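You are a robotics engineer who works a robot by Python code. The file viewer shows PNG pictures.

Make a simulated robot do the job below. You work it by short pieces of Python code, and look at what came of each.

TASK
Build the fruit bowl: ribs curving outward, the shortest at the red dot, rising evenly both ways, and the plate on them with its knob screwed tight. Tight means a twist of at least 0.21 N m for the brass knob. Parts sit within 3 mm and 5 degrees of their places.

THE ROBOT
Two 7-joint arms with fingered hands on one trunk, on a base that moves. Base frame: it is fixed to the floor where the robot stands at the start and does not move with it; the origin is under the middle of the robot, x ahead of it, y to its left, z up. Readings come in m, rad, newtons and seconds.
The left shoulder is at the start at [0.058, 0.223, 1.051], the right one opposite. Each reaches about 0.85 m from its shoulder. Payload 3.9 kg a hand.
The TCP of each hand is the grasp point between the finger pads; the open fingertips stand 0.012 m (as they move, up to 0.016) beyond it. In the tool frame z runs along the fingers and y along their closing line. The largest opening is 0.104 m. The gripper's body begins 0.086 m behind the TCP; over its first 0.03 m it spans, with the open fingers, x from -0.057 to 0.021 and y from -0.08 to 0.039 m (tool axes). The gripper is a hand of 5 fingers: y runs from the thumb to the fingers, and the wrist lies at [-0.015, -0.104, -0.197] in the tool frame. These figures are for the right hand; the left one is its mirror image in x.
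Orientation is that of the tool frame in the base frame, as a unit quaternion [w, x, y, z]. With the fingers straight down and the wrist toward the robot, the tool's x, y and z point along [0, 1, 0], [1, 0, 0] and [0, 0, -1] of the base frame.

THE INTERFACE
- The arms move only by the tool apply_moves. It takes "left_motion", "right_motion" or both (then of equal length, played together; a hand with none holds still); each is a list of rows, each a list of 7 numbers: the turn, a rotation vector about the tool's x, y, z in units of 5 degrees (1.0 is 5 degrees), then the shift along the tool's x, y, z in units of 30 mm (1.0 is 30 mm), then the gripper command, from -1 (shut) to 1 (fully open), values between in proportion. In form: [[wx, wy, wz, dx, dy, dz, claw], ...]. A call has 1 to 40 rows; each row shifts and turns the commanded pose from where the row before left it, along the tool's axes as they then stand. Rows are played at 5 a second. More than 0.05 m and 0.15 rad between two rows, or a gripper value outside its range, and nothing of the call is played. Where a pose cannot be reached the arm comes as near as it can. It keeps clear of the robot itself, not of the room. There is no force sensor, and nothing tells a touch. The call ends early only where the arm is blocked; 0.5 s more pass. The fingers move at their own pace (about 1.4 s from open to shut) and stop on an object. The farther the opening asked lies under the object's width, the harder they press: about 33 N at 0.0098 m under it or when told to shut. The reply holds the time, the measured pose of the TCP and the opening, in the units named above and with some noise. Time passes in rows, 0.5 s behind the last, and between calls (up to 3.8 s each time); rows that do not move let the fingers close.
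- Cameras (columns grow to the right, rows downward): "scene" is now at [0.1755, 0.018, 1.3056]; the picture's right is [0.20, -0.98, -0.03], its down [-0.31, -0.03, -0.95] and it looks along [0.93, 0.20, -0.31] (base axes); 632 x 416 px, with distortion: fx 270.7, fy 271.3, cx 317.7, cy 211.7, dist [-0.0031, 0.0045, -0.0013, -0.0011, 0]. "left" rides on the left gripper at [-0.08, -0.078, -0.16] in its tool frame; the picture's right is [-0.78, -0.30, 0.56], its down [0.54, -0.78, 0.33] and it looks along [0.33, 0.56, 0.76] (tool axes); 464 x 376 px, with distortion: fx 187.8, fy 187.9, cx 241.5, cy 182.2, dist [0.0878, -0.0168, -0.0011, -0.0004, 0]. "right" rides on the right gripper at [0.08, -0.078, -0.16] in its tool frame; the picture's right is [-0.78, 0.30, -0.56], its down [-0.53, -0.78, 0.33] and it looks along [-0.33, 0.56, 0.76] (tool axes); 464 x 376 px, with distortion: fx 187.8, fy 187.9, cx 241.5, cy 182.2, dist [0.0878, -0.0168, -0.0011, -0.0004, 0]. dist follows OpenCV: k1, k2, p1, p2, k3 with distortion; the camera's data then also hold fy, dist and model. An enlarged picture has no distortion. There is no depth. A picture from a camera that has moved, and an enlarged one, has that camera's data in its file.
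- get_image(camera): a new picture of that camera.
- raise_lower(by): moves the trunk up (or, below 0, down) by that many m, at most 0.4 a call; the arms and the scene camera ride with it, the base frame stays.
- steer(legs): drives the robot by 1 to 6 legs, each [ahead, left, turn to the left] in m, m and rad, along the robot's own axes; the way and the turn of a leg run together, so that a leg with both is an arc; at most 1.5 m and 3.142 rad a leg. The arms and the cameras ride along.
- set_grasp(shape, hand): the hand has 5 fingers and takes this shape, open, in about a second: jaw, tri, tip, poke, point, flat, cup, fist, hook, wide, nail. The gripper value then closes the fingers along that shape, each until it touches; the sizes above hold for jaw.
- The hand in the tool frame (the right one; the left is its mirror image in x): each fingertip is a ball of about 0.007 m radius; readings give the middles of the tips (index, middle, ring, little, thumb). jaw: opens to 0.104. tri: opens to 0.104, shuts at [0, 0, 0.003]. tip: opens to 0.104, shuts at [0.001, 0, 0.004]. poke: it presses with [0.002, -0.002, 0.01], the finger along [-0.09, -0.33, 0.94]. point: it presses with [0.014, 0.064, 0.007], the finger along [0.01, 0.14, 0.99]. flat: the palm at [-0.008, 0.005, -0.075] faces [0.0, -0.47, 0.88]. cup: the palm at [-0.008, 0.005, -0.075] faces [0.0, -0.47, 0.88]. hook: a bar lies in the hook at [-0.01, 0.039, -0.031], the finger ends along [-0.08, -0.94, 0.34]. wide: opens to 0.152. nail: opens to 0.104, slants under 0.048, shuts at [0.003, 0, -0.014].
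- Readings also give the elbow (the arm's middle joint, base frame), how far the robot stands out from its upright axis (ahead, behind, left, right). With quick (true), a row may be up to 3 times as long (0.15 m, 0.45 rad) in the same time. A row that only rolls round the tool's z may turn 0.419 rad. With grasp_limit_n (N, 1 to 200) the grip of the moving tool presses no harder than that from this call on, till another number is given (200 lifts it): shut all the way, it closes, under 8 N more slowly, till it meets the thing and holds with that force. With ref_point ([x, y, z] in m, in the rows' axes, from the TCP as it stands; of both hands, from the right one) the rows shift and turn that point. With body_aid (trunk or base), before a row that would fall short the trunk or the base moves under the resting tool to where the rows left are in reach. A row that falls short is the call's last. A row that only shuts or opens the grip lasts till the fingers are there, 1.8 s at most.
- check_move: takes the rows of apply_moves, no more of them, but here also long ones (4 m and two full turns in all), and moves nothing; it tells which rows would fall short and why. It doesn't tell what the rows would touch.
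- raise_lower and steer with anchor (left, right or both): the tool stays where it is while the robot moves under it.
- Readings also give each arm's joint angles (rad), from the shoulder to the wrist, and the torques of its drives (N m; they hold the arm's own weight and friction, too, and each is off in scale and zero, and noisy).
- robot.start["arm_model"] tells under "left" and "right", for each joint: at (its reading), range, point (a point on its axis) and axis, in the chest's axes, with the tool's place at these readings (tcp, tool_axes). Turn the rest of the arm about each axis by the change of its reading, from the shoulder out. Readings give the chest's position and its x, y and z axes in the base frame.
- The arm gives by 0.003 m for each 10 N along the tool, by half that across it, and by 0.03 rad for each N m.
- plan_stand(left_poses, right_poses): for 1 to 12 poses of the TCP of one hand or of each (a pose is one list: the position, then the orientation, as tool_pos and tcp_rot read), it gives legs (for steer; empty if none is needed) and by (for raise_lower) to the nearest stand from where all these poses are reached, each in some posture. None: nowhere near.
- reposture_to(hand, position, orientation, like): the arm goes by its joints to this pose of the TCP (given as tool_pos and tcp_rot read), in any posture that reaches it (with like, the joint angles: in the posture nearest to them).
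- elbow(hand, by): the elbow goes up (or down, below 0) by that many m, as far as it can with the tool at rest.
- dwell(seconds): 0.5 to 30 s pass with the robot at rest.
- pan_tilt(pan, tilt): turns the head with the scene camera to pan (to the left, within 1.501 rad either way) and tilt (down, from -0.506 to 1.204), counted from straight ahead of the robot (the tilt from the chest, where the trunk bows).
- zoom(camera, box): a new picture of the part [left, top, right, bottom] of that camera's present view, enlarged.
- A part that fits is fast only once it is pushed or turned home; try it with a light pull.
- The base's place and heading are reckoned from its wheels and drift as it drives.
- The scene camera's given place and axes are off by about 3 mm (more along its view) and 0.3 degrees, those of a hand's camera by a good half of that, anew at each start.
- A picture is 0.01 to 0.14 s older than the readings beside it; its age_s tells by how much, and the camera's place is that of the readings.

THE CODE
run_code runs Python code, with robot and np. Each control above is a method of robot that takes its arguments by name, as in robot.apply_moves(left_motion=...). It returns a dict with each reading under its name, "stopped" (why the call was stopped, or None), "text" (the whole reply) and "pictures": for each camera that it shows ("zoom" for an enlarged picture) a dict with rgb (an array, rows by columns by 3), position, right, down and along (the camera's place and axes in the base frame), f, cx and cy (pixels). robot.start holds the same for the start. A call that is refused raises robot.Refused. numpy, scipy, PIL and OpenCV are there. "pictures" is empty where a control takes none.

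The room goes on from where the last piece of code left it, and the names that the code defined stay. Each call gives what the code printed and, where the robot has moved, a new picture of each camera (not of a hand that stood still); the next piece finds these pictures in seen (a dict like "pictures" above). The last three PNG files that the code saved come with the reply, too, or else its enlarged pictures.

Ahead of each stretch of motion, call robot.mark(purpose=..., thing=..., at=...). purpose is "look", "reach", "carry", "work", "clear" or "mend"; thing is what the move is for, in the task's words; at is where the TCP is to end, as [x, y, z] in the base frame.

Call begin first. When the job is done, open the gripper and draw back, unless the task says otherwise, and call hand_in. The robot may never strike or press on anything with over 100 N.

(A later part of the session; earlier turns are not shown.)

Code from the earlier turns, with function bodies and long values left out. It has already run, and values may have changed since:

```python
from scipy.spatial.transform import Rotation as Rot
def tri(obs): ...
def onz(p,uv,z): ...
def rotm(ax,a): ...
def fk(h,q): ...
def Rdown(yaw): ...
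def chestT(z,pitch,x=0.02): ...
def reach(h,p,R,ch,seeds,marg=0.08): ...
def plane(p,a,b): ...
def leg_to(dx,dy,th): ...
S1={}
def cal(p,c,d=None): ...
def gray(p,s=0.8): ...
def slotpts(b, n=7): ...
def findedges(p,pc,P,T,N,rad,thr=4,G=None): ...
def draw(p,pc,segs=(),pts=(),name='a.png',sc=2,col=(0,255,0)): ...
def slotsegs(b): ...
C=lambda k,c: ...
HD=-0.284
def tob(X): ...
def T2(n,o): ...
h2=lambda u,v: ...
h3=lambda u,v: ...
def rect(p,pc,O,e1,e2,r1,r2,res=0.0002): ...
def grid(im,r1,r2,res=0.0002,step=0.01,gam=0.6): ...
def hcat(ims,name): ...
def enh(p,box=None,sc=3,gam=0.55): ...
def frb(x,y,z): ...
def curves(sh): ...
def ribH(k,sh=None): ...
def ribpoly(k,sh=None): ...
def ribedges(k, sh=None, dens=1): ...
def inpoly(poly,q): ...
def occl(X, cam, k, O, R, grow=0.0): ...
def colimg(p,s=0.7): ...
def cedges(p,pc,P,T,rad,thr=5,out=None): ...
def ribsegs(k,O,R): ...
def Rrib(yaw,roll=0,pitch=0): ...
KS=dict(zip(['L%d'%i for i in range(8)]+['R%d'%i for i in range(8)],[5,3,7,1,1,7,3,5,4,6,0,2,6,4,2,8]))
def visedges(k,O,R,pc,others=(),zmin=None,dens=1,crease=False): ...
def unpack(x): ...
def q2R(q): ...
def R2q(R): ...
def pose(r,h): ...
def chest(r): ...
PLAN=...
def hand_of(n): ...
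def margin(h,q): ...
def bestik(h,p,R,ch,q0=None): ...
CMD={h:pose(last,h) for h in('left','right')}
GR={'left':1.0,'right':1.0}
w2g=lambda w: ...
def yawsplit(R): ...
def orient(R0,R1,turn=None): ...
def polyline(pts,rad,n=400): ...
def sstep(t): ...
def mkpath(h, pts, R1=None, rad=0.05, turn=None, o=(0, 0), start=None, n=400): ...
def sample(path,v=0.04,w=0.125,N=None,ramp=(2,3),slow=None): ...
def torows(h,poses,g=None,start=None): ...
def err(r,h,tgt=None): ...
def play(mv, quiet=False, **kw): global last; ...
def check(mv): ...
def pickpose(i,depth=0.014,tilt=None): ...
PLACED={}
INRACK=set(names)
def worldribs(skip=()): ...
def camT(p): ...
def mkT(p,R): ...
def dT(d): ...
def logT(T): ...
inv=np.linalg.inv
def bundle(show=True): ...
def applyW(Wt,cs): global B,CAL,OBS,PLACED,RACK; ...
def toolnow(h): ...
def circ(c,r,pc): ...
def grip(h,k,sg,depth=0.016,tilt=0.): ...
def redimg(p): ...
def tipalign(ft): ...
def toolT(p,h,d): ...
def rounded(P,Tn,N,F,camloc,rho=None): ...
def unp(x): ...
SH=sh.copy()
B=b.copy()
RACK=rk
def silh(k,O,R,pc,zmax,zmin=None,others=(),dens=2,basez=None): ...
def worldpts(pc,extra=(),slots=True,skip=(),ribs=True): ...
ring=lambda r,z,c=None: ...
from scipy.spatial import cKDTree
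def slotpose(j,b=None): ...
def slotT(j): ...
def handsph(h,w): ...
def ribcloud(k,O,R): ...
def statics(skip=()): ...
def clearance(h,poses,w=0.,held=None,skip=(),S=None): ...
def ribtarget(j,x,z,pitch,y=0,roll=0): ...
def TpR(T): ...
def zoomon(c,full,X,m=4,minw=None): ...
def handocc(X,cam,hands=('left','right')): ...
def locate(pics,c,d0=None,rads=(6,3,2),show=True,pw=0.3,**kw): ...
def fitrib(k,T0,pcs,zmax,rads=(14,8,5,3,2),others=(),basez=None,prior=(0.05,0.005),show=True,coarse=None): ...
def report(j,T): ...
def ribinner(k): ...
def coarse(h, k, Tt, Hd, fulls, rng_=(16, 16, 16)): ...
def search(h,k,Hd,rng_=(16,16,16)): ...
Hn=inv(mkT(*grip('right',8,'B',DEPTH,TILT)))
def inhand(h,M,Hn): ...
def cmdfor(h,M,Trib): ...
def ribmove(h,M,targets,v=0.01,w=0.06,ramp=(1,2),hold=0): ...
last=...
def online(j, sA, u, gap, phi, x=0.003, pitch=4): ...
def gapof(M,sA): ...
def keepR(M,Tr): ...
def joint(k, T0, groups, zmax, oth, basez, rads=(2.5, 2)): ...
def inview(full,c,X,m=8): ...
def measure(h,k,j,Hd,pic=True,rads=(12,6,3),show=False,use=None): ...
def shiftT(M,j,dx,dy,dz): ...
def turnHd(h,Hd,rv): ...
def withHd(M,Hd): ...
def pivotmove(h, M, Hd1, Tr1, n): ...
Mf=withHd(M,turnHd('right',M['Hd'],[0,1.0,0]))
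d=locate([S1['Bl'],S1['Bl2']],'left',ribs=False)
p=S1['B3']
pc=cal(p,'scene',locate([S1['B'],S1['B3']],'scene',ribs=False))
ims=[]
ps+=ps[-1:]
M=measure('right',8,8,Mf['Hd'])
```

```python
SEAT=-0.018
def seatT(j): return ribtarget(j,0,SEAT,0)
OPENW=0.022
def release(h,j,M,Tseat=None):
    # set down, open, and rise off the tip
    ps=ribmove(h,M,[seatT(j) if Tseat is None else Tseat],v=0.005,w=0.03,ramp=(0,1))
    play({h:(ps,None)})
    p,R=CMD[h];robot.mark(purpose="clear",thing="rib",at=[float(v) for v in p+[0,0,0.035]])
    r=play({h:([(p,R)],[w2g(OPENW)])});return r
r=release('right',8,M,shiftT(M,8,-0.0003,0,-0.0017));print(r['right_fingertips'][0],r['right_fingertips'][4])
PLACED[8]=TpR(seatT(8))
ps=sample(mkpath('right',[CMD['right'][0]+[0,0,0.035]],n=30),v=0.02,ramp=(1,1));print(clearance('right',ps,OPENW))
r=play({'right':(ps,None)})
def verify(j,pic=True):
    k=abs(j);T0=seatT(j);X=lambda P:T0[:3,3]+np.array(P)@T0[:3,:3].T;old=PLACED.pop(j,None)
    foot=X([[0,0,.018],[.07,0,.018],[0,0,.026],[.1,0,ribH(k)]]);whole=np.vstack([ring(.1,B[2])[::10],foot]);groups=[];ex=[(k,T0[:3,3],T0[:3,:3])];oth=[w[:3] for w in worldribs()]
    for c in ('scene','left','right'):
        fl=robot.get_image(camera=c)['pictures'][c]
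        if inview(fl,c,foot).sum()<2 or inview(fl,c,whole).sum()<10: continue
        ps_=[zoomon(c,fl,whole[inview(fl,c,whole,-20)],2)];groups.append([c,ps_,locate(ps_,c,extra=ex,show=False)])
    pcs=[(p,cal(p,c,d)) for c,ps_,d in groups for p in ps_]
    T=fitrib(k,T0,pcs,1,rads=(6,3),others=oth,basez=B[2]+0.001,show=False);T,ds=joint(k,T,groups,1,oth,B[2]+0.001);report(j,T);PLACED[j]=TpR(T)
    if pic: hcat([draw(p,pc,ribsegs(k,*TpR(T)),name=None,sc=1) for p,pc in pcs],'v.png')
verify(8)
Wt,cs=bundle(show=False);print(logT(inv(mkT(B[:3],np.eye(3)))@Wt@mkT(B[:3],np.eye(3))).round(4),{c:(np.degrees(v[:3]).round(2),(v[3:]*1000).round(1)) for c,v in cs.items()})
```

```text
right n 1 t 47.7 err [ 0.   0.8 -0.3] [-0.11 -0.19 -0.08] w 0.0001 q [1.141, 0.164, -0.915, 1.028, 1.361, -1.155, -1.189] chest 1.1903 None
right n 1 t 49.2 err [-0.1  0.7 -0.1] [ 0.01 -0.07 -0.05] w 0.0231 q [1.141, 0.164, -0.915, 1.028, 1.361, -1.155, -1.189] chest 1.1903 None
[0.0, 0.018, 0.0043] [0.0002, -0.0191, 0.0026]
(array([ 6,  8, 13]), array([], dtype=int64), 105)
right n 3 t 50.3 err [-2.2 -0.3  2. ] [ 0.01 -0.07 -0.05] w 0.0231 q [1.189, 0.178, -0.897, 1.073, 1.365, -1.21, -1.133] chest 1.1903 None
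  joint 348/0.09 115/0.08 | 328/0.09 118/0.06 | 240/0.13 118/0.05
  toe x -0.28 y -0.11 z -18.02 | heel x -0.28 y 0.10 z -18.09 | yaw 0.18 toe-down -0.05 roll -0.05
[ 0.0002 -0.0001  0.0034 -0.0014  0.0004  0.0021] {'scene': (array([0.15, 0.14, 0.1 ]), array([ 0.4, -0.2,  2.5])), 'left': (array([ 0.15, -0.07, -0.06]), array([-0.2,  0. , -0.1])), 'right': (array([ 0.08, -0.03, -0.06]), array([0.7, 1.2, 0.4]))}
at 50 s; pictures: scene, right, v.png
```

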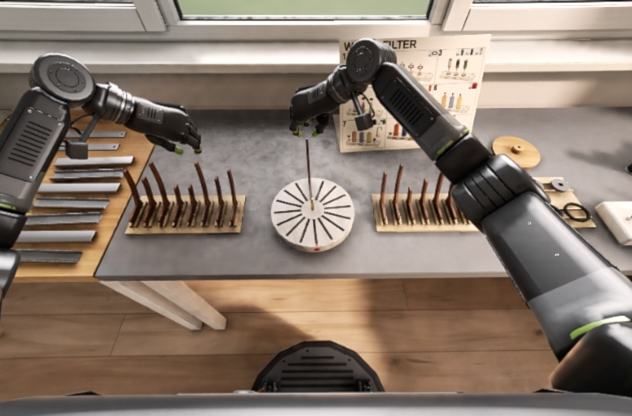

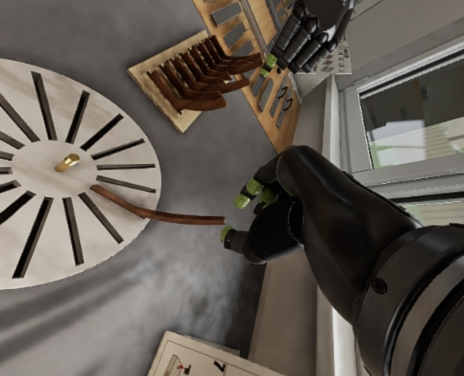

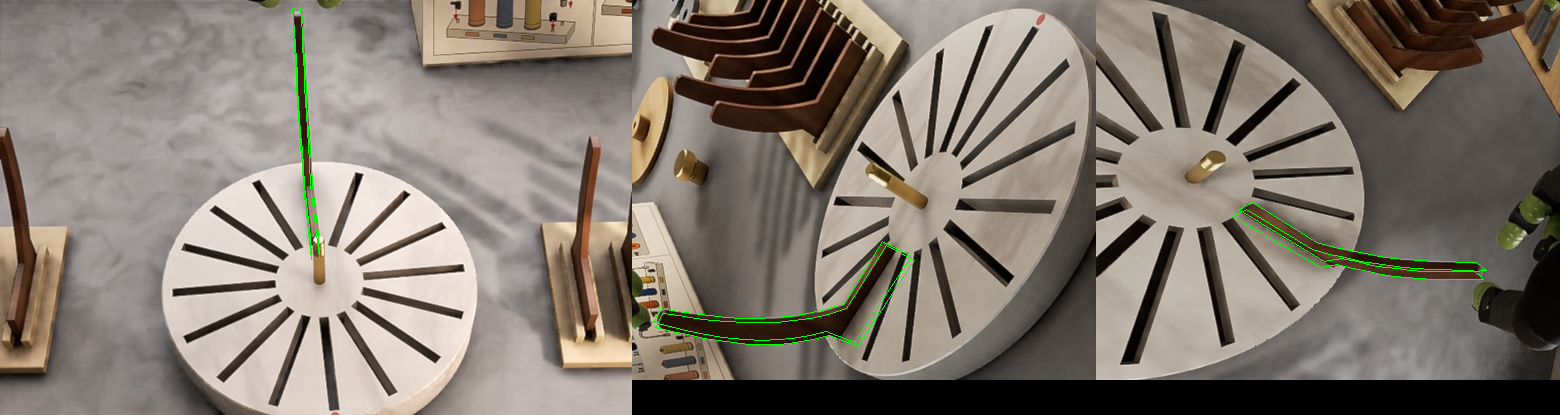

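```python
CMD['right']=(CMD['right'][0]+np.array([-0.5,-0.8,-0.2])/1000,CMD['right'][1])
PINCH={'right':np.array([0.001,-0.0005,0.0035]),'left':np.array([-0.001,-0.0005,0.0035])}
SETTLE={'right':np.array([3.6,0,0.]),'left':np.array([3.6,0,0.])}
def grip(h,k,sg,depth=0.016,tilt=0.):
    ci,co=curves(SH);z=ribH(k)-depth;xm=float(ci(z)+co(z))/2
    psi={'rightA':-90,'rightB':90,'leftA':90,'leftB':-90}[h+sg]
    R=rotm([0,1,0],-tilt)@Rdown(np.radians(psi))@Rot.from_rotvec(np.radians(SETTLE[h])).as_matrix().T
    return np.array([xm,0,z])-R@PINCH[h],R
OPT={i:dict(depth=0.016,tilt=20) for i in range(16)}
def gripT(i): n,j,sg=PLAN[i];return mkT(*grip(hand_of(n),KS[n],sg,OPT[i]['depth'],np.radians(OPT[i]['tilt'])))
def pickT(i): return mkT(*RACK[PLAN[i][0]])@gripT(i)
def waitT(i):
    T=pickT(i);b=tob(T[:3,3]);T[:3,3]=frb(b[0],np.sign(b[1])*max(abs(b[1]),0.27),max(b[2]+0.06,0.95));return T
def psi_of(R): return np.degrees((yawsplit(R)[0]-HD+np.pi)%(2*np.pi)-np.pi)
def transit(h,T1,w,held=None,skip=(),need=15,v=0.04,ends=(0.035,0.035),lift0=0.0,show=True,drop=0.03,ramp=(2,3),slow=None):
    # lowest arch from the present pose to T1 that clears everything
    p0,R0=CMD[h];p1,R1=TpR(T1);turn=np.radians(psi_of(R1)-psi_of(R0));best=None
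    for zc in np.arange(max(p0[2]+lift0,p1[2]+drop),1.13,0.01):
        pts=([np.r_[p0[:2],zc]] if zc-p0[2]>0.002 else [])+([np.r_[p1[:2],zc]] if zc-p1[2]>0.002 else [])+[p1]
        path=mkpath(h,pts,R1,rad=0.06,turn=turn,o=(min(lift0,0.03),min(drop,0.03)));dense=[(path[0][i],path[1][i]) for i in range(0,400,6)]
        dh,dr,dz=clearance(h,dense,w,held,skip);P=np.array([p for p,_ in dense]);c=np.minimum(dh,dr) if held else dh
        lim=np.minimum(need,np.minimum(min(c[0],need)-2+300*np.maximum(0,np.linalg.norm(P-p0,axis=1)-0.01),min(c[-1],need)-2+300*np.maximum(0,np.linalg.norm(P-p1,axis=1)-0.01)))
        if (c>=lim).all(): best=path;break
    if best is None: raise RuntimeError('no arch %s'%c)
    if show: print('  arch %.3f turn %.0f clear'%(zc,np.degrees(turn)),c[::3])
    return best
def reachable(mv):
    t=robot.check_move(**{h+'_motion':torows(h,*mv[h]) for h in mv})['text']
    if not t.startswith('every row'): print(t);raise RuntimeError('reach')
SLOWEND=lambda L,Lt: np.maximum(0.012,0.5*(Lt-L)+0.008)
def both(paths,gs):
    N=max(len(sample(p,slow=SLOWEND)) for p in paths.values());return {h:(sample(p,N=N,slow=SLOWEND),gs[h]) for h,p in paths.items()}
def pinchcheck(i,pic=True):
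    n,j,sg=PLAN[i];h=hand_of(n);k=KS[n];O,R=RACK[n];fl=robot.get_image(camera=h)['pictures'][h]
    X=np.vstack([RACK[m][0]+np.array([[0,0,.02],[.1,0,ribH(KS[m])]])@RACK[m][1].T for m in INRACK if m[0]==n[0]]);X=X[inview(fl,h,X,0)|(np.linalg.norm(X-O,axis=1)<0.17)&inview(fl,h,X,-400)]
    own=O+np.array([[0,0,.01],[.07,0,.01],[.1,0,ribH(k)]])@R.T
    ps_=[zoomon(h,fl,np.vstack([X,own]),8),zoomon(h,fl,own,8)];Xb=ring(.1,B[2])[::10];ok=inview(fl,h,Xb)
    if ok.sum()>6: ps_.append(zoomon(h,fl,Xb[ok],3))
    d=locate(ps_,h,pw=0.6);Tt=toolT(ps_[0],h,d);want=pickT(i);e=((Tt@np.r_[PINCH[h],1]-want@np.r_[PINCH[h],1])[:3])@R
    ft=np.array(last[h+'_fingertips'])[[0,4]];print('  pinch error (rib frame mm)',(e*1000).round(1),'tips',ft.round(4).tolist())
    if pic: pc=cal(ps_[1],h,d);draw(ps_[1],pc,ribsegs(k,O,R)+[circ(Tt[:3,3]+Tt[:3,:3]@f,0.007,pc) for f in ft],name='p.png')
    return e,Tt
i=1;robot.mark(purpose="reach",thing="rib",at=[float(v) for v in pickT(i)[:3,3]])
mv=both({'right':transit('right',waitT(3),OPENW,drop=0),'left':mkpath('left',[pickT(i)[:3,3]],pickT(i)[:3,:3],o=(0,0.015))},{'right':w2g(OPENW),'left':w2g(OPENW)})
print(clearance('left',mv['left'][0],OPENW));reachable(mv);r=play(mv)
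e,Tt=pinchcheck(1)
```

```text
arch 0.962 turn -4 clear [14 17 18 24 33 44 56 68 80 90 84 75 67 60 54 48 44 43 46 44 44 45 47]
(array([28, 23, 16, 11,  8,  7,  7,  7,  8,  7,  7,  7]), array([], dtype=int64), 82)
right n 12 t 53.7 err [-0.9  2.   0.7] [ 0.07 -0.22  0.29] w 0.0231 q [0.922, 0.824, -0.642, 1.457, 1.641, -1.342, -1.347] chest 1.1897 None
left n 12 t 53.7 err [-0.1  1.2  0.7] [0.2  0.17 0.05] w 0.0213 q [0.789, 0.799, -0.524, 1.374, 1.588, -1.353, -1.477] chest 1.1897 None
  left n 1021 med 0.13 [ 0.13 -0.05  0.07] [-0.3 -0.5  2. ]
  pinch error (rib frame mm) [ 0.7 -0.4  1.3] tips [[0.0002, 0.018, 0.0042], [-0.0005, -0.0194, 0.0027]]
at 54 s; pictures: scene, right, left, p.png
```

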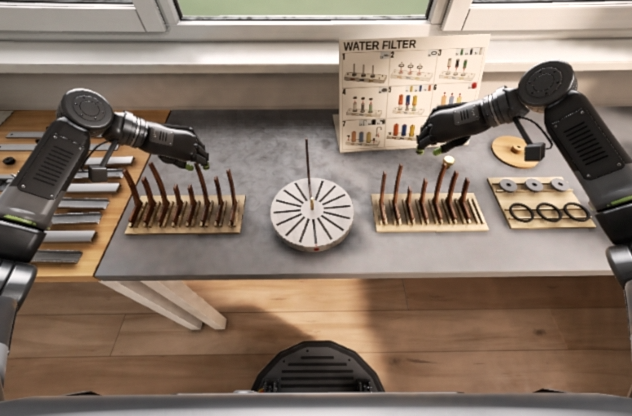

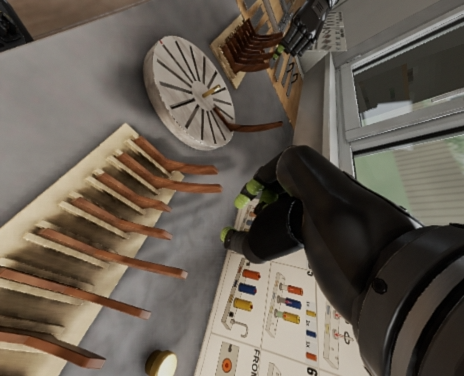

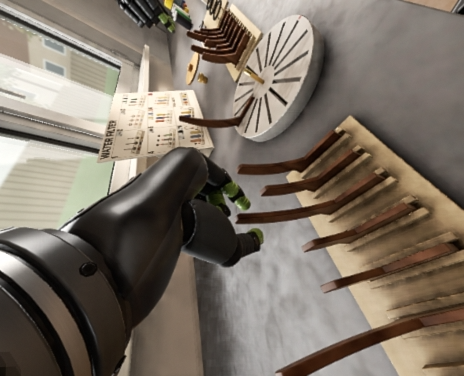

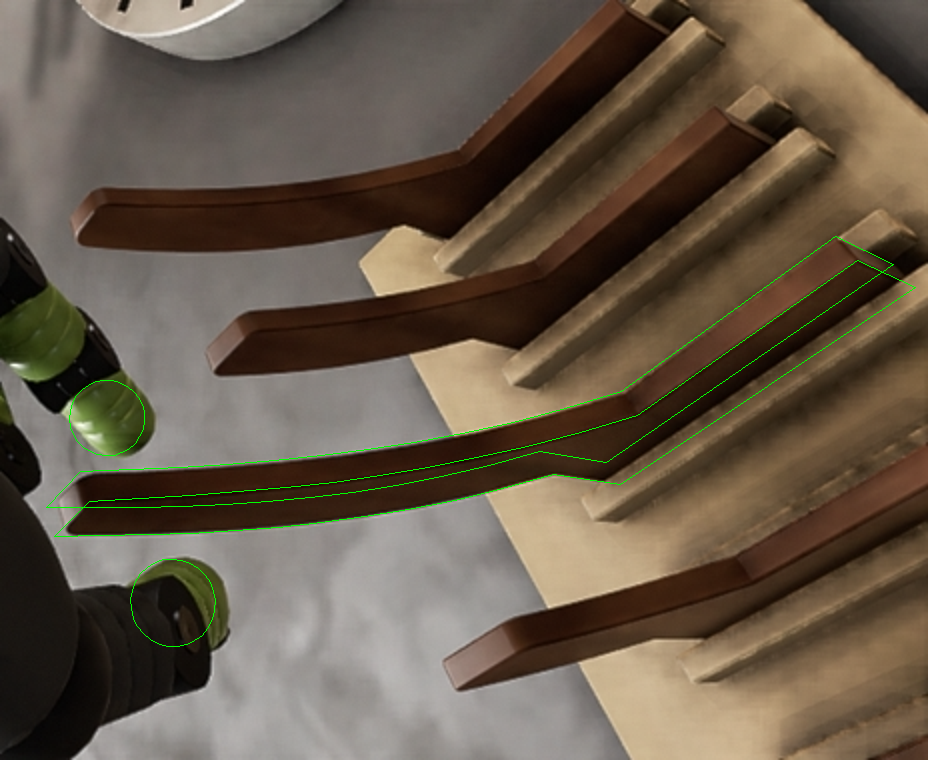

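```python
HOV=dict(x=0.003,z=0.012,pitch=5)
def grasp(i,e=None,force=10):
    n,j,sg=PLAN[i];h=hand_of(n);p,R=CMD[h];ps=[];g=[]
    if e is not None and (abs(e[0])>0.0013 or abs(e[1])>0.0015 or abs(e[2])>0.003):
        p=p-RACK[n][1]@e;ps=[(p,R)];g=[GR[h]]
    r=play({h:(ps+[(p,R)],g+[-1])},grasp_limit_n=force);print('  tips',r[h+'_fingertips'][0],r[h+'_fingertips'][4]);INRACK.discard(n)
def carry(i,Hd=None,hov=None,go=True):
    n,j,sg=PLAN[i];h=hand_of(n);k=KS[n];Hd=inv(gripT(i)) if Hd is None else Hd;hv=HOV if hov is None else hov
    T1=ribtarget(j,hv['x'],hv['z'],hv['pitch'])@inv(Hd)
    path=transit(h,T1,0,(k,Hd),need=18,lift0=0.03,drop=0.025)
    mv={h:(sample(path,v=0.038,w=0.12,ramp=(3,3),slow=SLOWEND),None)};reachable(mv)
    if not go: return mv
    robot.mark(purpose="carry",thing="rib",at=[float(v) for v in (seatT(j)@inv(Hd))[:3,3]])
    r=play(mv);print('  tips',r[h+'_fingertips'][0],r[h+'_fingertips'][4])
    M=measure(h,k,j,search(h,k,Hd,(12,6,16)));inhand(h,M,Hd);return M
def inhand(h,M,Hn):
    print('  in hand: turn',np.degrees(Rot.from_matrix(M['Hd'][:3,:3]@Hn[:3,:3].T).as_rotvec()).round(2),'pinch',((inv(M['Hd'])@np.r_[PINCH[h],1])[:3]*1000).round(1),'nominal',((inv(Hn)@np.r_[PINCH[h],1])[:3]*1000).round(1))
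grasp(1,e);M=carry(1)
```

```text
left n 1 t 55.4 err [-0.   1.1  1. ] [0.3  0.16 0.18] w 0.0001 q [0.789, 0.799, -0.524, 1.375, 1.588, -1.353, -1.477] chest 1.1897 None
  tips [-0.0019, 0.0031, 0.0051] [-0.0009, -0.0135, 0.003]
  arch 1.039 turn 27 clear [29 30 30 29 30 29 32 36 37 27 23 30 44 60 77 95 83 65 50 36 28 23  9]
left n 16 t 59.0 err [-0.9  1.4  0.3] [ 0.18  0.07 -0.27] w 0.0001 q [0.967, 0.433, -0.85, 1.628, 0.791, -1.168, -0.38] chest 1.1897 None
  tips [-0.0019, 0.0031, 0.0051] [-0.0009, -0.0135, 0.003]
  coarse [-1.  3.  6.] 1.78
  joint 225/0.18 136/0.23 | 61/0.49 104/0.21 | 355/0.09 136/0.10 | 150/0.17 115/0.10 | 356/0.10 136/0.11 | 180/0.19 123/0.21
  toe x 4.46 y 12.91 z 9.13 | heel x 3.68 y 5.66 z 16.44 | yaw -6.15 toe-down 6.17 roll -0.17
  tool-cmd (world mm) [-0.49  0.06  0.24] [ 0.18  0.22 -0.29]
  in hand: turn [-2.88  1.03  5.21] pinch [ 96.1  -4.2 114.3] nominal [ 94.5   0.  113. ]
at 59 s; pictures: scene, left, m.png
```

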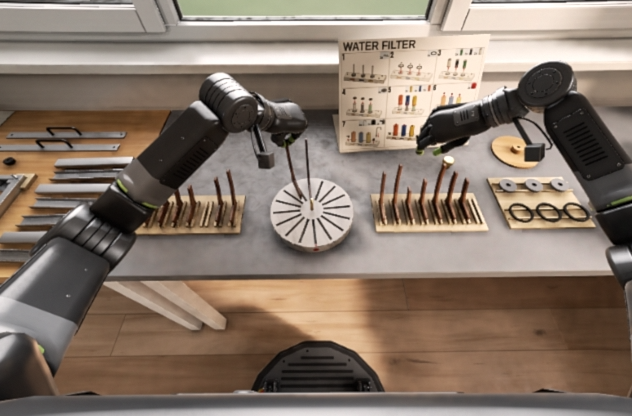

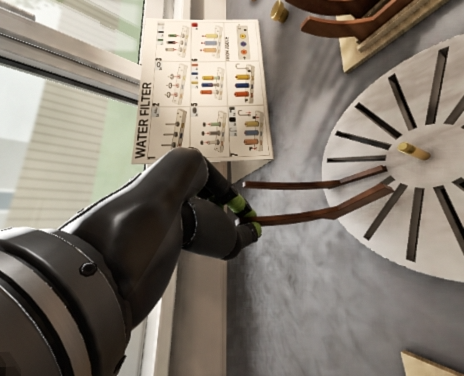

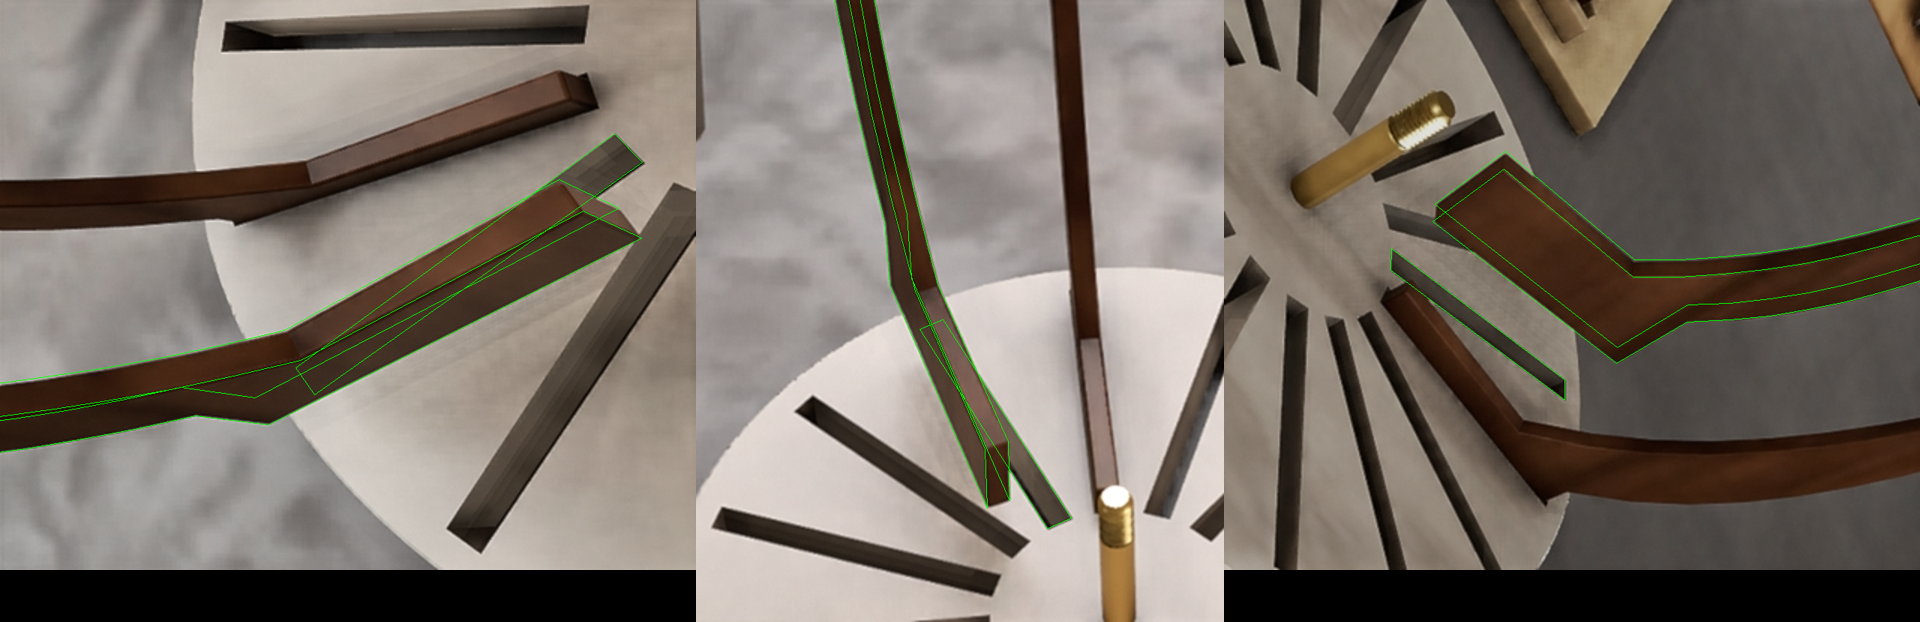

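```python
def line(i,M,z=0.0025,x=0.0025,pitch=5):
    n,j,sg=PLAN[i];h=hand_of(n);k=KS[n]
    ps=ribmove(h,M,[ribtarget(j,x,z,pitch)],v=0.008,w=0.05,ramp=(1,2));print('  clear',clearance(h,ps,0,(k,M['Hd']))[:2])
    r=play({h:(ps,None)});print('  tips',r[h+'_fingertips'][0],r[h+'_fingertips'][4])
    M2=measure(h,k,j,search(h,k,M['Hd'],(4,3,6)));inhand(h,M2,inv(gripT(i)));return M2
M=line(1,M)
```

```text
clear (array([26, 23, 21, 20]), array([16, 11,  8,  6]))
left n 4 t 60.2 err [-0.1 -0.5  0.4] [ 0.22  0.21 -0.4 ] w 0.0001 q [0.962, 0.393, -0.857, 1.607, 0.695, -1.197, -0.26] chest 1.1897 None
  tips [-0.0019, 0.0031, 0.0051] [-0.0009, -0.0135, 0.003]
  coarse [-4.  0.  3.] 1.95
  joint 216/0.14 131/0.21 | 68/0.66 98/0.24 | 356/0.08 136/0.11 | 165/0.18 116/0.08 | 347/0.11 132/0.11 | 178/0.20 122/0.21
  toe x 2.59 y -1.46 z 3.01 | heel x 2.35 y -0.97 z 8.76 | yaw 0.41 toe-down 4.86 roll -0.00
  tool-cmd (world mm) [-0.3  -0.54  0.96] [ 0.12  0.3  -0.34]
  in hand: turn [-2.68  0.97  4.79] pinch [ 95.7  -3.9 114.7] nominal [ 94.5   0.  113. ]
at 60 s; pictures: scene, left, m.png
```

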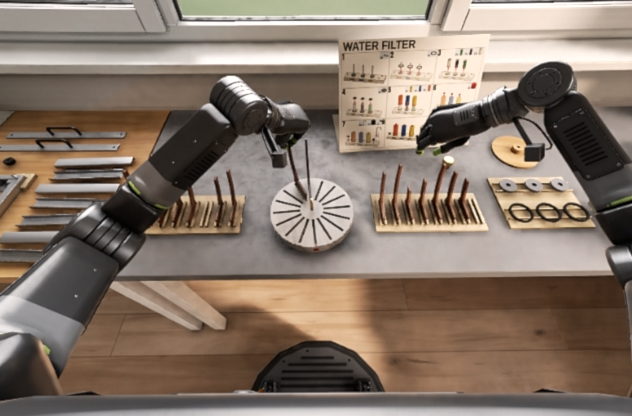

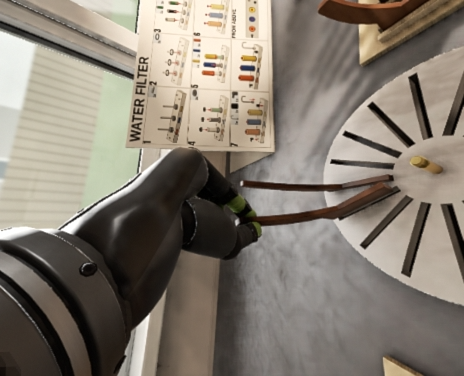

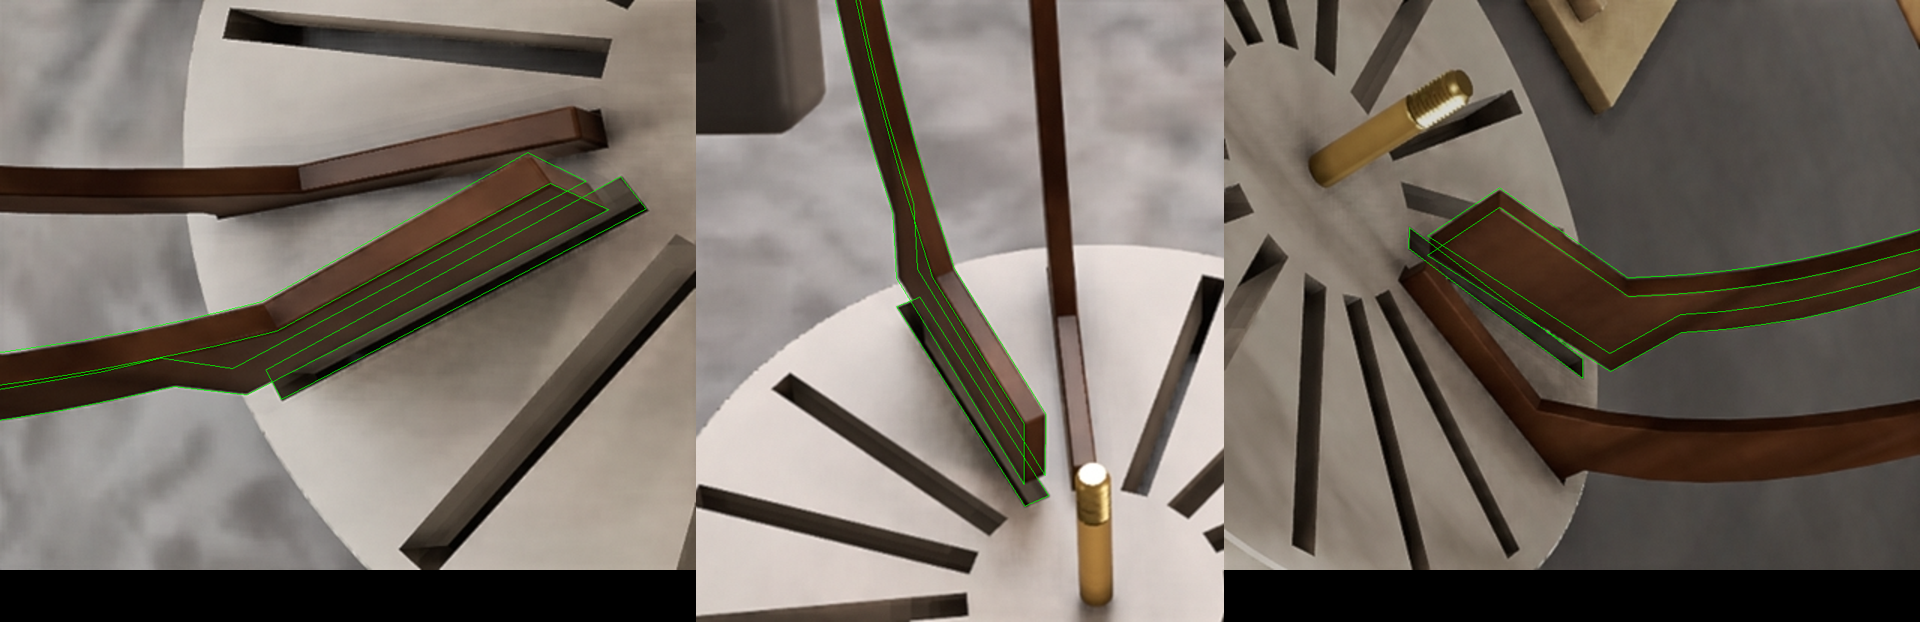

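```python
def dip(i,M,yb=0.0):
    n,j,sg=PLAN[i];h=hand_of(n);k=KS[n];z0=M['L'][2,3]-0.026
    tg=[keepR(M,ribtarget(j,0.0022,min(z0,0.0012),0,y=yb)),keepR(M,ribtarget(j,0.002,-0.003,0,y=yb)),keepR(M,ribtarget(j,-0.0016,-0.004,0,y=yb))]
    ps=ribmove(h,M,tg,v=0.0035,ramp=(0,0))
    r=play({h:(ps,None)})
    M2=measure(h,k,j,M['Hd']);inhand(h,M2,inv(gripT(i)));M2['Hfree']=M['Hd'];return M2
M=dip(1,M)
```

```text
left n 5 t 62.0 err [ 0.2 -0.4  0.4] [ 0.09  0.3  -0.42] w 0.0001 q [0.944, 0.394, -0.862, 1.614, 0.682, -1.189, -0.255] chest 1.1897 None
  joint 218/0.16 105/0.14 | 47/0.57 68/0.26 | 342/0.08 105/0.05 | 169/0.18 89/0.10 | 338/0.11 107/0.10 | 185/0.19 94/0.15
  toe x -0.62 y -0.40 z -4.56 | heel x -0.88 y -0.03 z 1.30 | yaw 0.31 toe-down 4.94 roll 0.12
  tool-cmd (world mm) [ 0.43 -1.07  0.53] [ 0.05  0.2  -0.39]
  in hand: turn [-2.51  0.98  4.92] pinch [ 95.6  -3.8 114.7] nominal [ 94.5   0.  113. ]
at 62 s; pictures: scene, left, m.png
```

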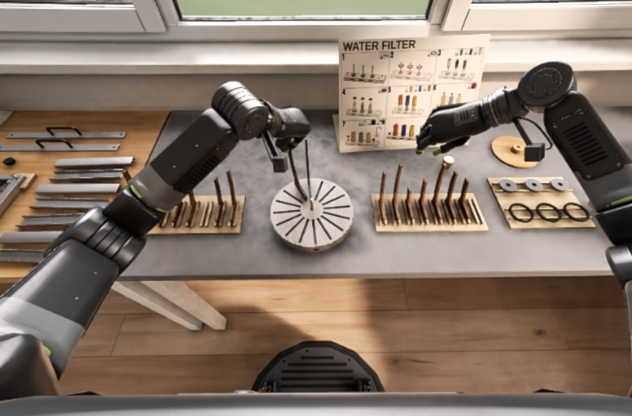

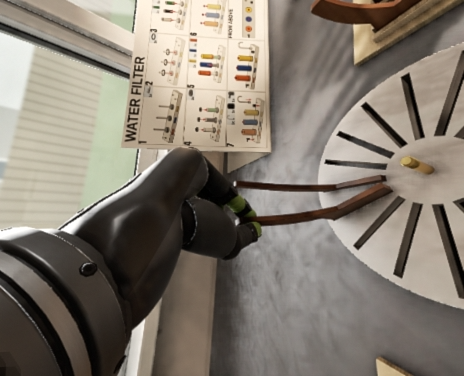

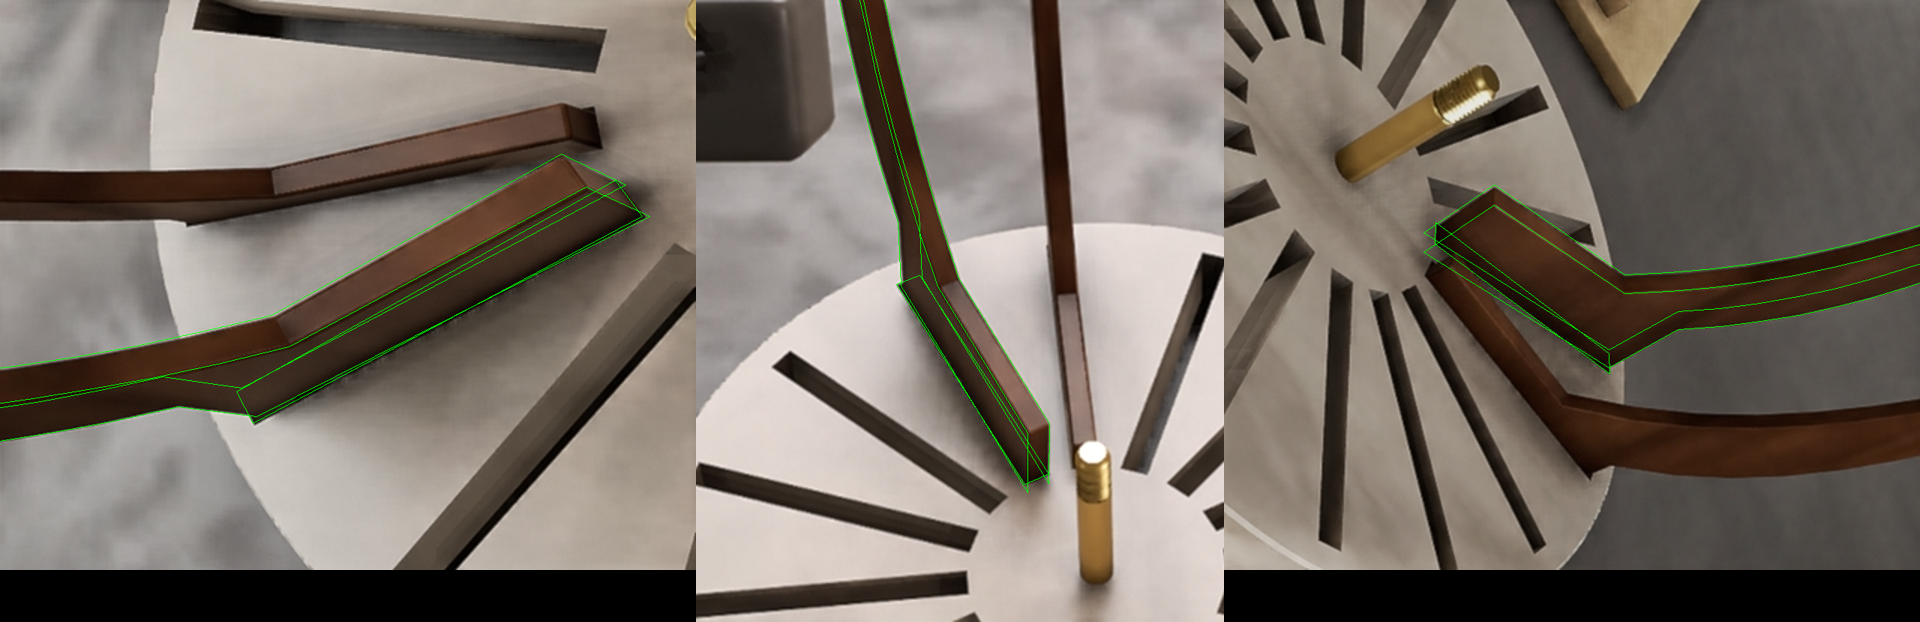

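```python
def seat(i,M):
    n,j,sg=PLAN[i];h=hand_of(n);k=KS[n];L=M['L'];heel=(L@[SH[0],0,0,1])[:3]
    if not(L[2,3]-0.026<-0.0025 and abs(L[1,3])<0.001 and heel[0]-SH[0]<0.0006): raise RuntimeError('toe not in')
    Mf=withHd(M,M.get('Hfree',M['Hd']))
    tg=[ribtarget(j,-0.0009,-0.0075,2.5),ribtarget(j,-0.0002,SEAT-0.0004,0)];ps=[];st=CMD[h]
    for Tr,nn in zip(tg,(2,3)):
        p,R=cmdfor(h,Mf,Tr);ps+=sample(mkpath(h,[p],R,start=st,n=30),N=nn,ramp=(0,0));st=(p,R)
    r=play({h:(ps,None)})
    M2=measure(h,k,j,Mf['Hd']);inhand(h,M2,inv(gripT(i)));L=M2['L'];heel=(L@[SH[0],0,0,1])[:3]
    M2['ok']=max(L[2,3],heel[2])-0.026<SEAT+0.003;return M2
def letgo(i,M):
    n,j,sg=PLAN[i];h=hand_of(n);assert M['ok'];p,R=CMD[h]
    robot.mark(purpose="clear",thing="rib",at=[float(v) for v in p+[0,0,0.035]]);PLACED[j]=TpR(seatT(j))
    ps=[(p,R)]+sample(mkpath(h,[p+[0,0,0.035]],n=30),v=0.02,ramp=(1,0));print('  clear',clearance(h,ps,OPENW)[0])
    r=play({h:(ps,w2g(OPENW))});verify(j)
M=seat(1,M);print(M['ok'])
if M['ok']: letgo(1,M)
```

```text
left n 5 t 63.4 err [-0.   0.3  1.2] [-0.03  0.01  0.  ] w 0.0001 q [0.939, 0.386, -0.843, 1.508, 0.773, -1.147, -0.316] chest 1.1897 None
  joint 214/0.13 84/0.41 | 39/1.13 28/0.68 | 338/0.12 81/0.49 | 185/0.24 54/0.59 | 350/0.10 84/0.21 | 199/0.20 76/0.27
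  toe x -1.29 y 4.07 z -20.92 | heel x -1.38 y 0.70 z -20.99 | yaw -2.84 toe-down -0.06 roll -0.52
  tool-cmd (world mm) [0.32 0.26 0.73] [-0.01  0.01  0.05]
  in hand: turn [-4.2   0.54  7.72] pinch [ 97.1  -2.9 117.5] nominal [ 94.5   0.  113. ]
True
  clear [ 1  3  5 14]
left n 4 t 65.9 err [-0.1  1.4  0.6] [-0.07  0.12  0.11] w 0.0217 q [0.993, 0.386, -0.822, 1.536, 0.803, -1.22, -0.3] chest 1.1897 None
  joint 346/0.09 110/0.05 | 212/0.12 107/0.04 | 349/0.09 110/0.04
  toe x -0.60 y -0.24 z -18.12 | heel x -0.60 y -0.01 z -18.21 | yaw 0.20 toe-down -0.08 roll 0.00
at 66 s; pictures: scene, left, m.png, v.png
```

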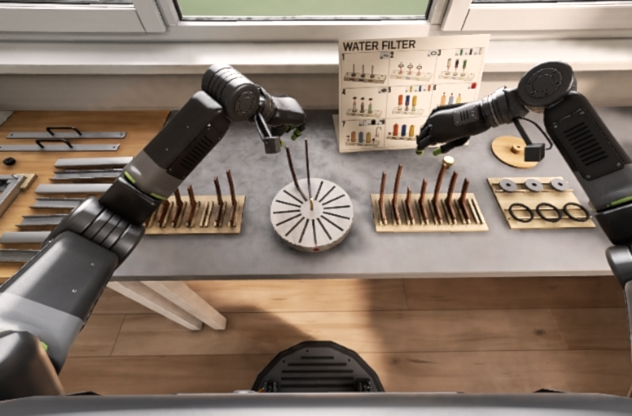

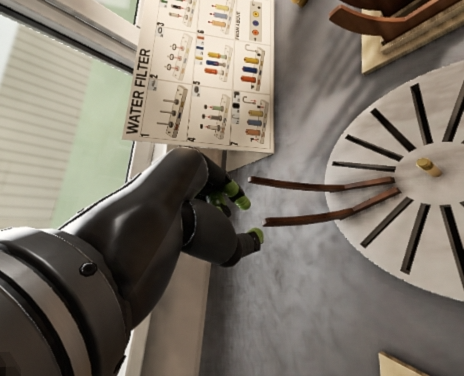

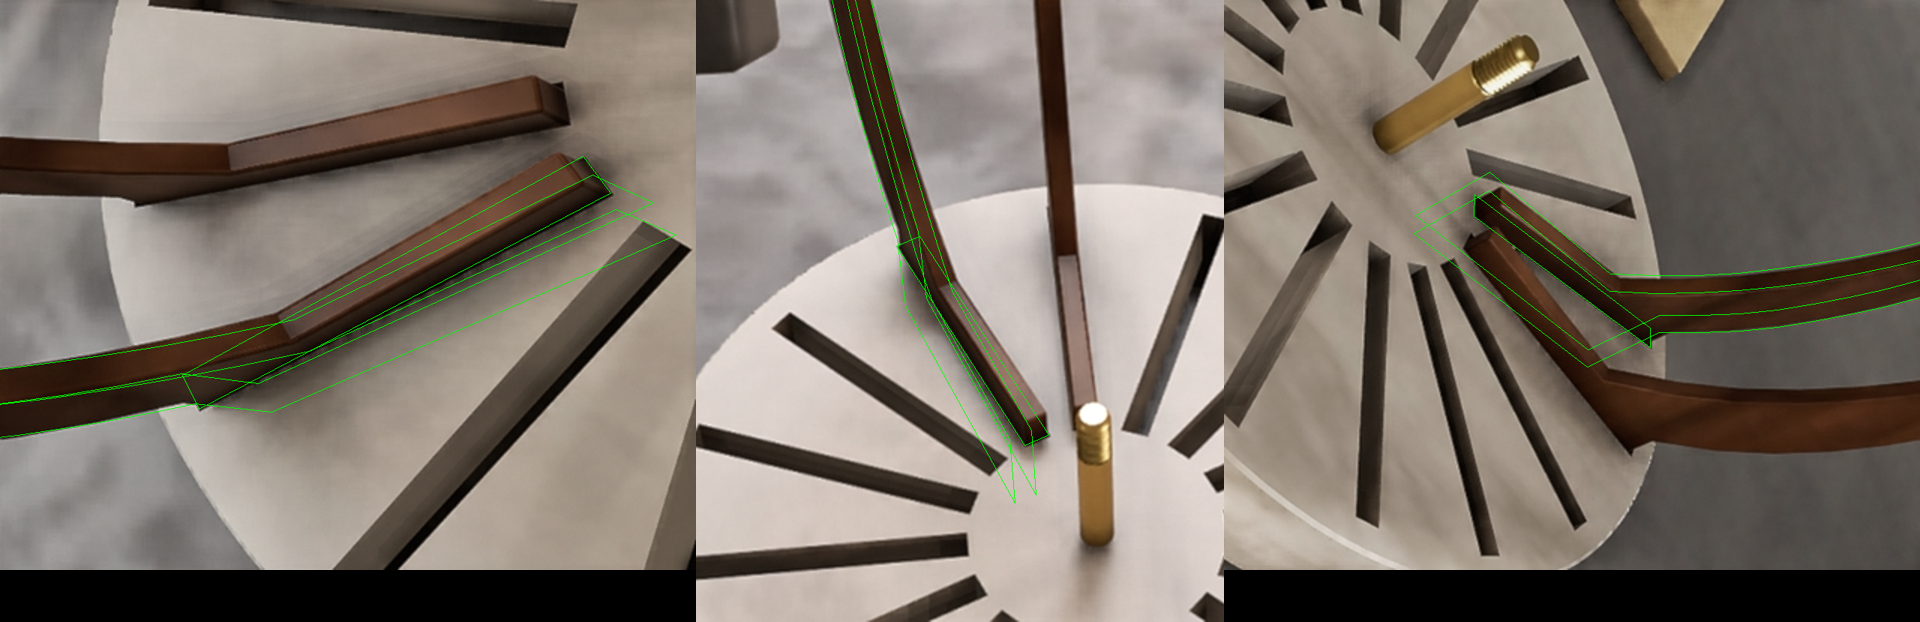

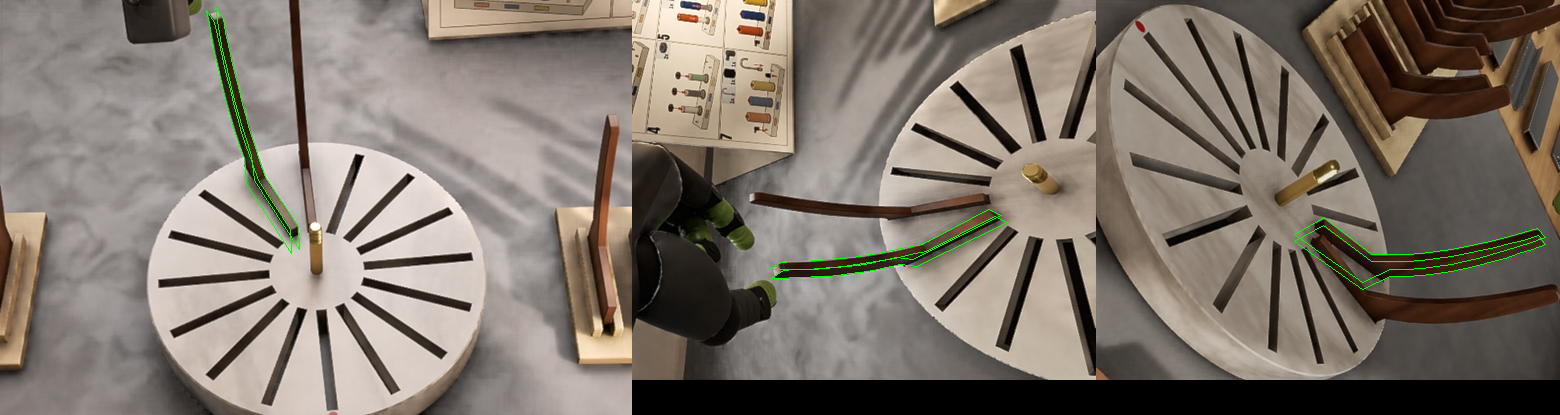

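```python
sc1=cal(S1['sc'],'scene');r1_=cal(S1['r'],'right')
bl,br=onz(sc1,(339,152),0.782),onz(sc1,(475,146),0.782);tl,e_=tri([(sc1,(338,41)),(r1_,(221,32))]);print(tob(bl),tob(br),tob(tl),e_)
CARD=np.array([bl+(br-bl)*a+(tl-bl)*b_ for a in np.linspace(0,1,25) for b_ in np.linspace(0,1,20)])
def statics(skip=()):
    P=[ribcloud(*w[:3]) for w in worldribs(skip)]+[np.c_[np.full(10,B[0]),np.full(10,B[1]),np.linspace(B[2],B[2]+.047,10)],CARD]
    return np.vstack(P)
def clearance(h,poses,w=0.,held=None,skip=(),S=None,other=None,who=False):
    st=statics(skip);tr=cKDTree(st);S=handsph(h,w) if S is None else S;dh=[];dr=[];dz=[]
    oh='left' if h=='right' else 'right';So=handsph(oh,0.022);po,Ro=CMD[oh] if other is None else other;Xo=po+So[:,:3]@Ro.T
    for p,R in poses:
        X=p+S[:,:3]@R.T;dd,ii=tr.query(X);c=dd-S[:,3]-0.003;do=(np.linalg.norm(X[:,None]-Xo[None],axis=2)-S[:,3][:,None]-So[:,3][None]).min()
        if who: a=c.argmin();print('   nearest sphere',(S[a]*1000).round(),'to',tob(st[ii[a]]),round(c[a]*1000,1),'other hand',round(do*1000))
        dh.append(min(c.min(),do));dz.append((X[:,2]-S[:,3]).min()-B[2])
        if held:
            T=mkT(p,R)@held[1];Y=ribcloud(held[0],T[:3,3],T[:3,:3]);dr.append(min((tr.query(Y)[0]-0.006).min(),(np.linalg.norm(Y[::4,None]-Xo[None],axis=2)-So[:,3][None]).min()))
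    return (np.array(dh)*1000).round().astype(int),(np.array(dr)*1000).round().astype(int),int(min(dz)*1000)
# preview of clearances at all remaining places
sv=(dict(PLACED),set(INRACK))
for i in range(2,16):
    n,j,sg=PLAN[i];h=hand_of(n);nx=[a for a in range(i+1,16) if hand_of(PLAN[a][0])!=h];ot=TpR(waitT(nx[0])) if nx else None
    print(i,n,j,sg);clearance(h,[TpR(pickT(i))],0.02,skip=(n,),other=ot,who=True);INRACK.discard(n)
    print('   low',clearance(h,[TpR(seatT(j)@gripT(i))],0.02,other=ot,who=True)[2]);PLACED[j]=TpR(seatT(j))
PLACED,INRACK=sv
```

```text
[ 0.2363 -0.0838  0.782 ] [ 0.2613 -0.5238  0.782 ] [ 0.403  -0.073   1.0319] [0.0002, 0.0002]
2 L2 7 A
   nearest sphere [-1. 17.  4.  8.] to [0.06   0.4208 0.8712] 23.3 other hand 455
   nearest sphere [ -6.  32. -30.  10.] to [0.1241 0.0127 0.9298] 7.3 other hand 74
   low 86
3 R1 6 B
   nearest sphere [ 2. 20. -0.  8.] to [ 0.0586 -0.1824  0.882 ] 8.4 other hand 412
   nearest sphere [  6.  32. -30.  10.] to [ 0.1175 -0.0355  0.919 ] 6.1 other hand 263
   low 75
4 R4 -6 A
   nearest sphere [ 2. 20. -0.  8.] to [ 0.0613 -0.3624  0.882 ] 8.6 other hand 396
   nearest sphere [  6.  32. -30.  10.] to [0.1078 0.0578 0.9187] 6.1 other hand 52
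   low 75
5 L7 -5 B
   nearest sphere [ -0. -27.  -5.   9.] to [0.0541 0.241  0.8712] 3.2 other hand 400
   nearest sphere [ -6.  32. -30.  10.] to [0.0763 0.0931 0.908 ] 5.5 other hand 242
   low 64
6 L0 5 A
   nearest sphere [ -0. -27.  -5.   9.] to [0.0514 0.4207 0.8712] 2.7 other hand 524
   nearest sphere [ -6.  32. -30.  10.] to [ 0.0931 -0.0763  0.908 ] 5.3 other hand 57
   low 64
7 R0 4 B
   nearest sphere [ -9.  32. -37.  10.] to [ 0.062  -0.1157  0.8971] 28.3 other hand 378
   nearest sphere [  5.  30. -23.   9.] to [ 0.0551 -0.1028  0.8931] 4.6 other hand 218
   low 54
8 R5 -4 A
   nearest sphere [ 2. 20. -0.  8.] to [ 0.0552 -0.3984  0.8601] 8.6 other hand 429
   nearest sphere [  6.  32. -30.  10.] to [0.034  0.1127 0.8971] 4.4 other hand 122
   low 53
9 L6 -3 B
   nearest sphere [ -0. -32.  -9.  10.] to [0.0441 0.3129 0.8493] 29.8 other hand 457
   nearest sphere [ -5.  30. -23.   9.] to [-0.0113  0.1129  0.8821] 3.7 other hand 174
   low 43
10 L1 3 A
   nearest sphere [ -0. -32.  -9.  10.] to [0.042  0.3487 0.8493] 29.6 other hand 505
   nearest sphere [ -6.  32. -30.  10.] to [ 0.0114 -0.1141  0.8861] 3.3 other hand 150
   low 42
11 R3 2 B
   nearest sphere [ 2. 20. -0.  8.] to [ 0.0447 -0.2544  0.8383] 8.4 other hand 566
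   nearest sphere [  5.  30. -23.   9.] to [-0.0316 -0.1046  0.8698] 2.8 other hand 202
   low 32
12 R6 -2 A
   nearest sphere [  0. -37. -33.  12.] to [ 0.0343 -0.2545  0.8383] 96.5 other hand 540
   nearest sphere [  5.  30. -23.   9.] to [-0.0525  0.098   0.8752] 2.0 other hand 239
   low 31
13 L3 -1 B
   nearest sphere [-3. 25. -9.  8.] to [0.033  0.3128 0.8433] 0.3 other hand 459
   nearest sphere [ -4.  27. -16.   9.] to [-0.0793  0.0649  0.8538] 1.2 other hand 10
   low 21
14 L4 1 A
   nearest sphere [  15. -104. -197.   55.] to [-0.0128  0.1287  0.8861] 86.2 other hand 259
   nearest sphere [ -5.  30. -23.   9.] to [-0.0679 -0.0829  0.8643] 0.5 other hand 144
   low 20
15 R2 0 A
   nearest sphere [ -15.  -55. -133.   36.] to [ 0.0128 -0.1287  0.8861] 54.0 other hand 123
   nearest sphere [  0. -35. -21.  11.] to [-0.0865 -0.0464  0.8453] -10.1 other hand 103
   low 9
at 66 s; pictures: none, as the robot has not moved
```

```python
SETTLE['left']=np.array([0.9,0,4.9]);PINCH['left']=np.array([-0.0014,-0.0040,0.004]);OPENW=0.021
def reach(i,back=None):
    n,j,sg=PLAN[i];h=hand_of(n);T=pickT(i)
    paths={h:transit(h,T,OPENW,drop=0.035)}
    if back is not None: oh=hand_of(PLAN[back][0]);paths[oh]=transit(oh,waitT(back),OPENW,drop=0)
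    mv=both(paths,{a:w2g(OPENW) for a in paths});reachable(mv)
    robot.mark(purpose="reach",thing="rib",at=[float(v) for v in T[:3,3]]);play(mv);return pinchcheck(i)[0]
def seat(i,M,depth=None):
    n,j,sg=PLAN[i];h=hand_of(n);k=KS[n];L=M['L'];heel=(L@[SH[0],0,0,1])[:3];depth=SEAT-0.0004 if depth is None else depth
    if not(L[2,3]-0.026<-0.0025 and abs(L[1,3])<0.001 and heel[0]-SH[0]<0.0006): raise RuntimeError('toe not in')
    Mf=withHd(M,M.get('Hfree',M['Hd']))
    tg=[ribtarget(j,-0.0009,-0.0075,2.5),ribtarget(j,-0.0002,depth,0)];ps=[];st=CMD[h]
    for Tr,nn in zip(tg,(2,3)):
        p,R=cmdfor(h,Mf,Tr);ps+=sample(mkpath(h,[p],R,start=st,n=30),N=nn,ramp=(0,0));st=(p,R)
    print('  clear',clearance(h,ps,0.002)[0])
    r=play({h:(ps,None)})
    M2=measure(h,k,j,Mf['Hd'],rads=(4,3));inhand(h,M2,inv(gripT(i)));L=M2['L'];heel=(L@[SH[0],0,0,1])[:3]
    M2['ok']=max(L[2,3],heel[2])-0.026<depth+0.0025 and abs(L[1,3])<0.0012;return M2
def letgo(i,M,w=0.018):
    n,j,sg=PLAN[i];h=hand_of(n);assert M['ok'];p,R=CMD[h];PLACED[j]=TpR(seatT(j))
    yr=(M['Hd']@np.r_[(inv(M['Hd'])@np.r_[PINCH[h],1])[:3]*[1,0,1],1])[1];p=p+R@[0,float(np.clip(yr+0.0007,-0.0045,0)),0]
    robot.mark(purpose="clear",thing="rib",at=[float(v) for v in p+[0,0,0.035]])
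    ps=[(p,R),(p,R)]+sample(mkpath(h,[p+[0,0,0.035]],n=30,start=(p,R)),v=0.02,ramp=(1,0));print('  clear',clearance(h,ps,w)[0])
    r=play({h:(ps,w2g(w))});verify(j)
e=reach(2)
```

```text
arch 0.952 turn 153 clear [14 18 21 31 45 61 64 55 49 46 46 49 56 64 72 68 52 38 26 17 10  5  4]
left n 27 t 72.3 err [ 0.7 -0.9 -1.3] [0.19 0.2  0.1 ] w 0.0213 q [0.635, 0.489, -0.312, 1.62, -0.11, -1.925, 1.798] chest 1.1894 None
  left n 156 med 0.48 [ 0.72 -0.02  0.07] [-1.9  5.2  2. ]
  pinch error (rib frame mm) [ 0.6 -2.2 -1.5] tips [[-0.0004, 0.0186, 0.0042], [0.0004, -0.0181, 0.0033]]
at 72 s; pictures: scene, left, p.png
```

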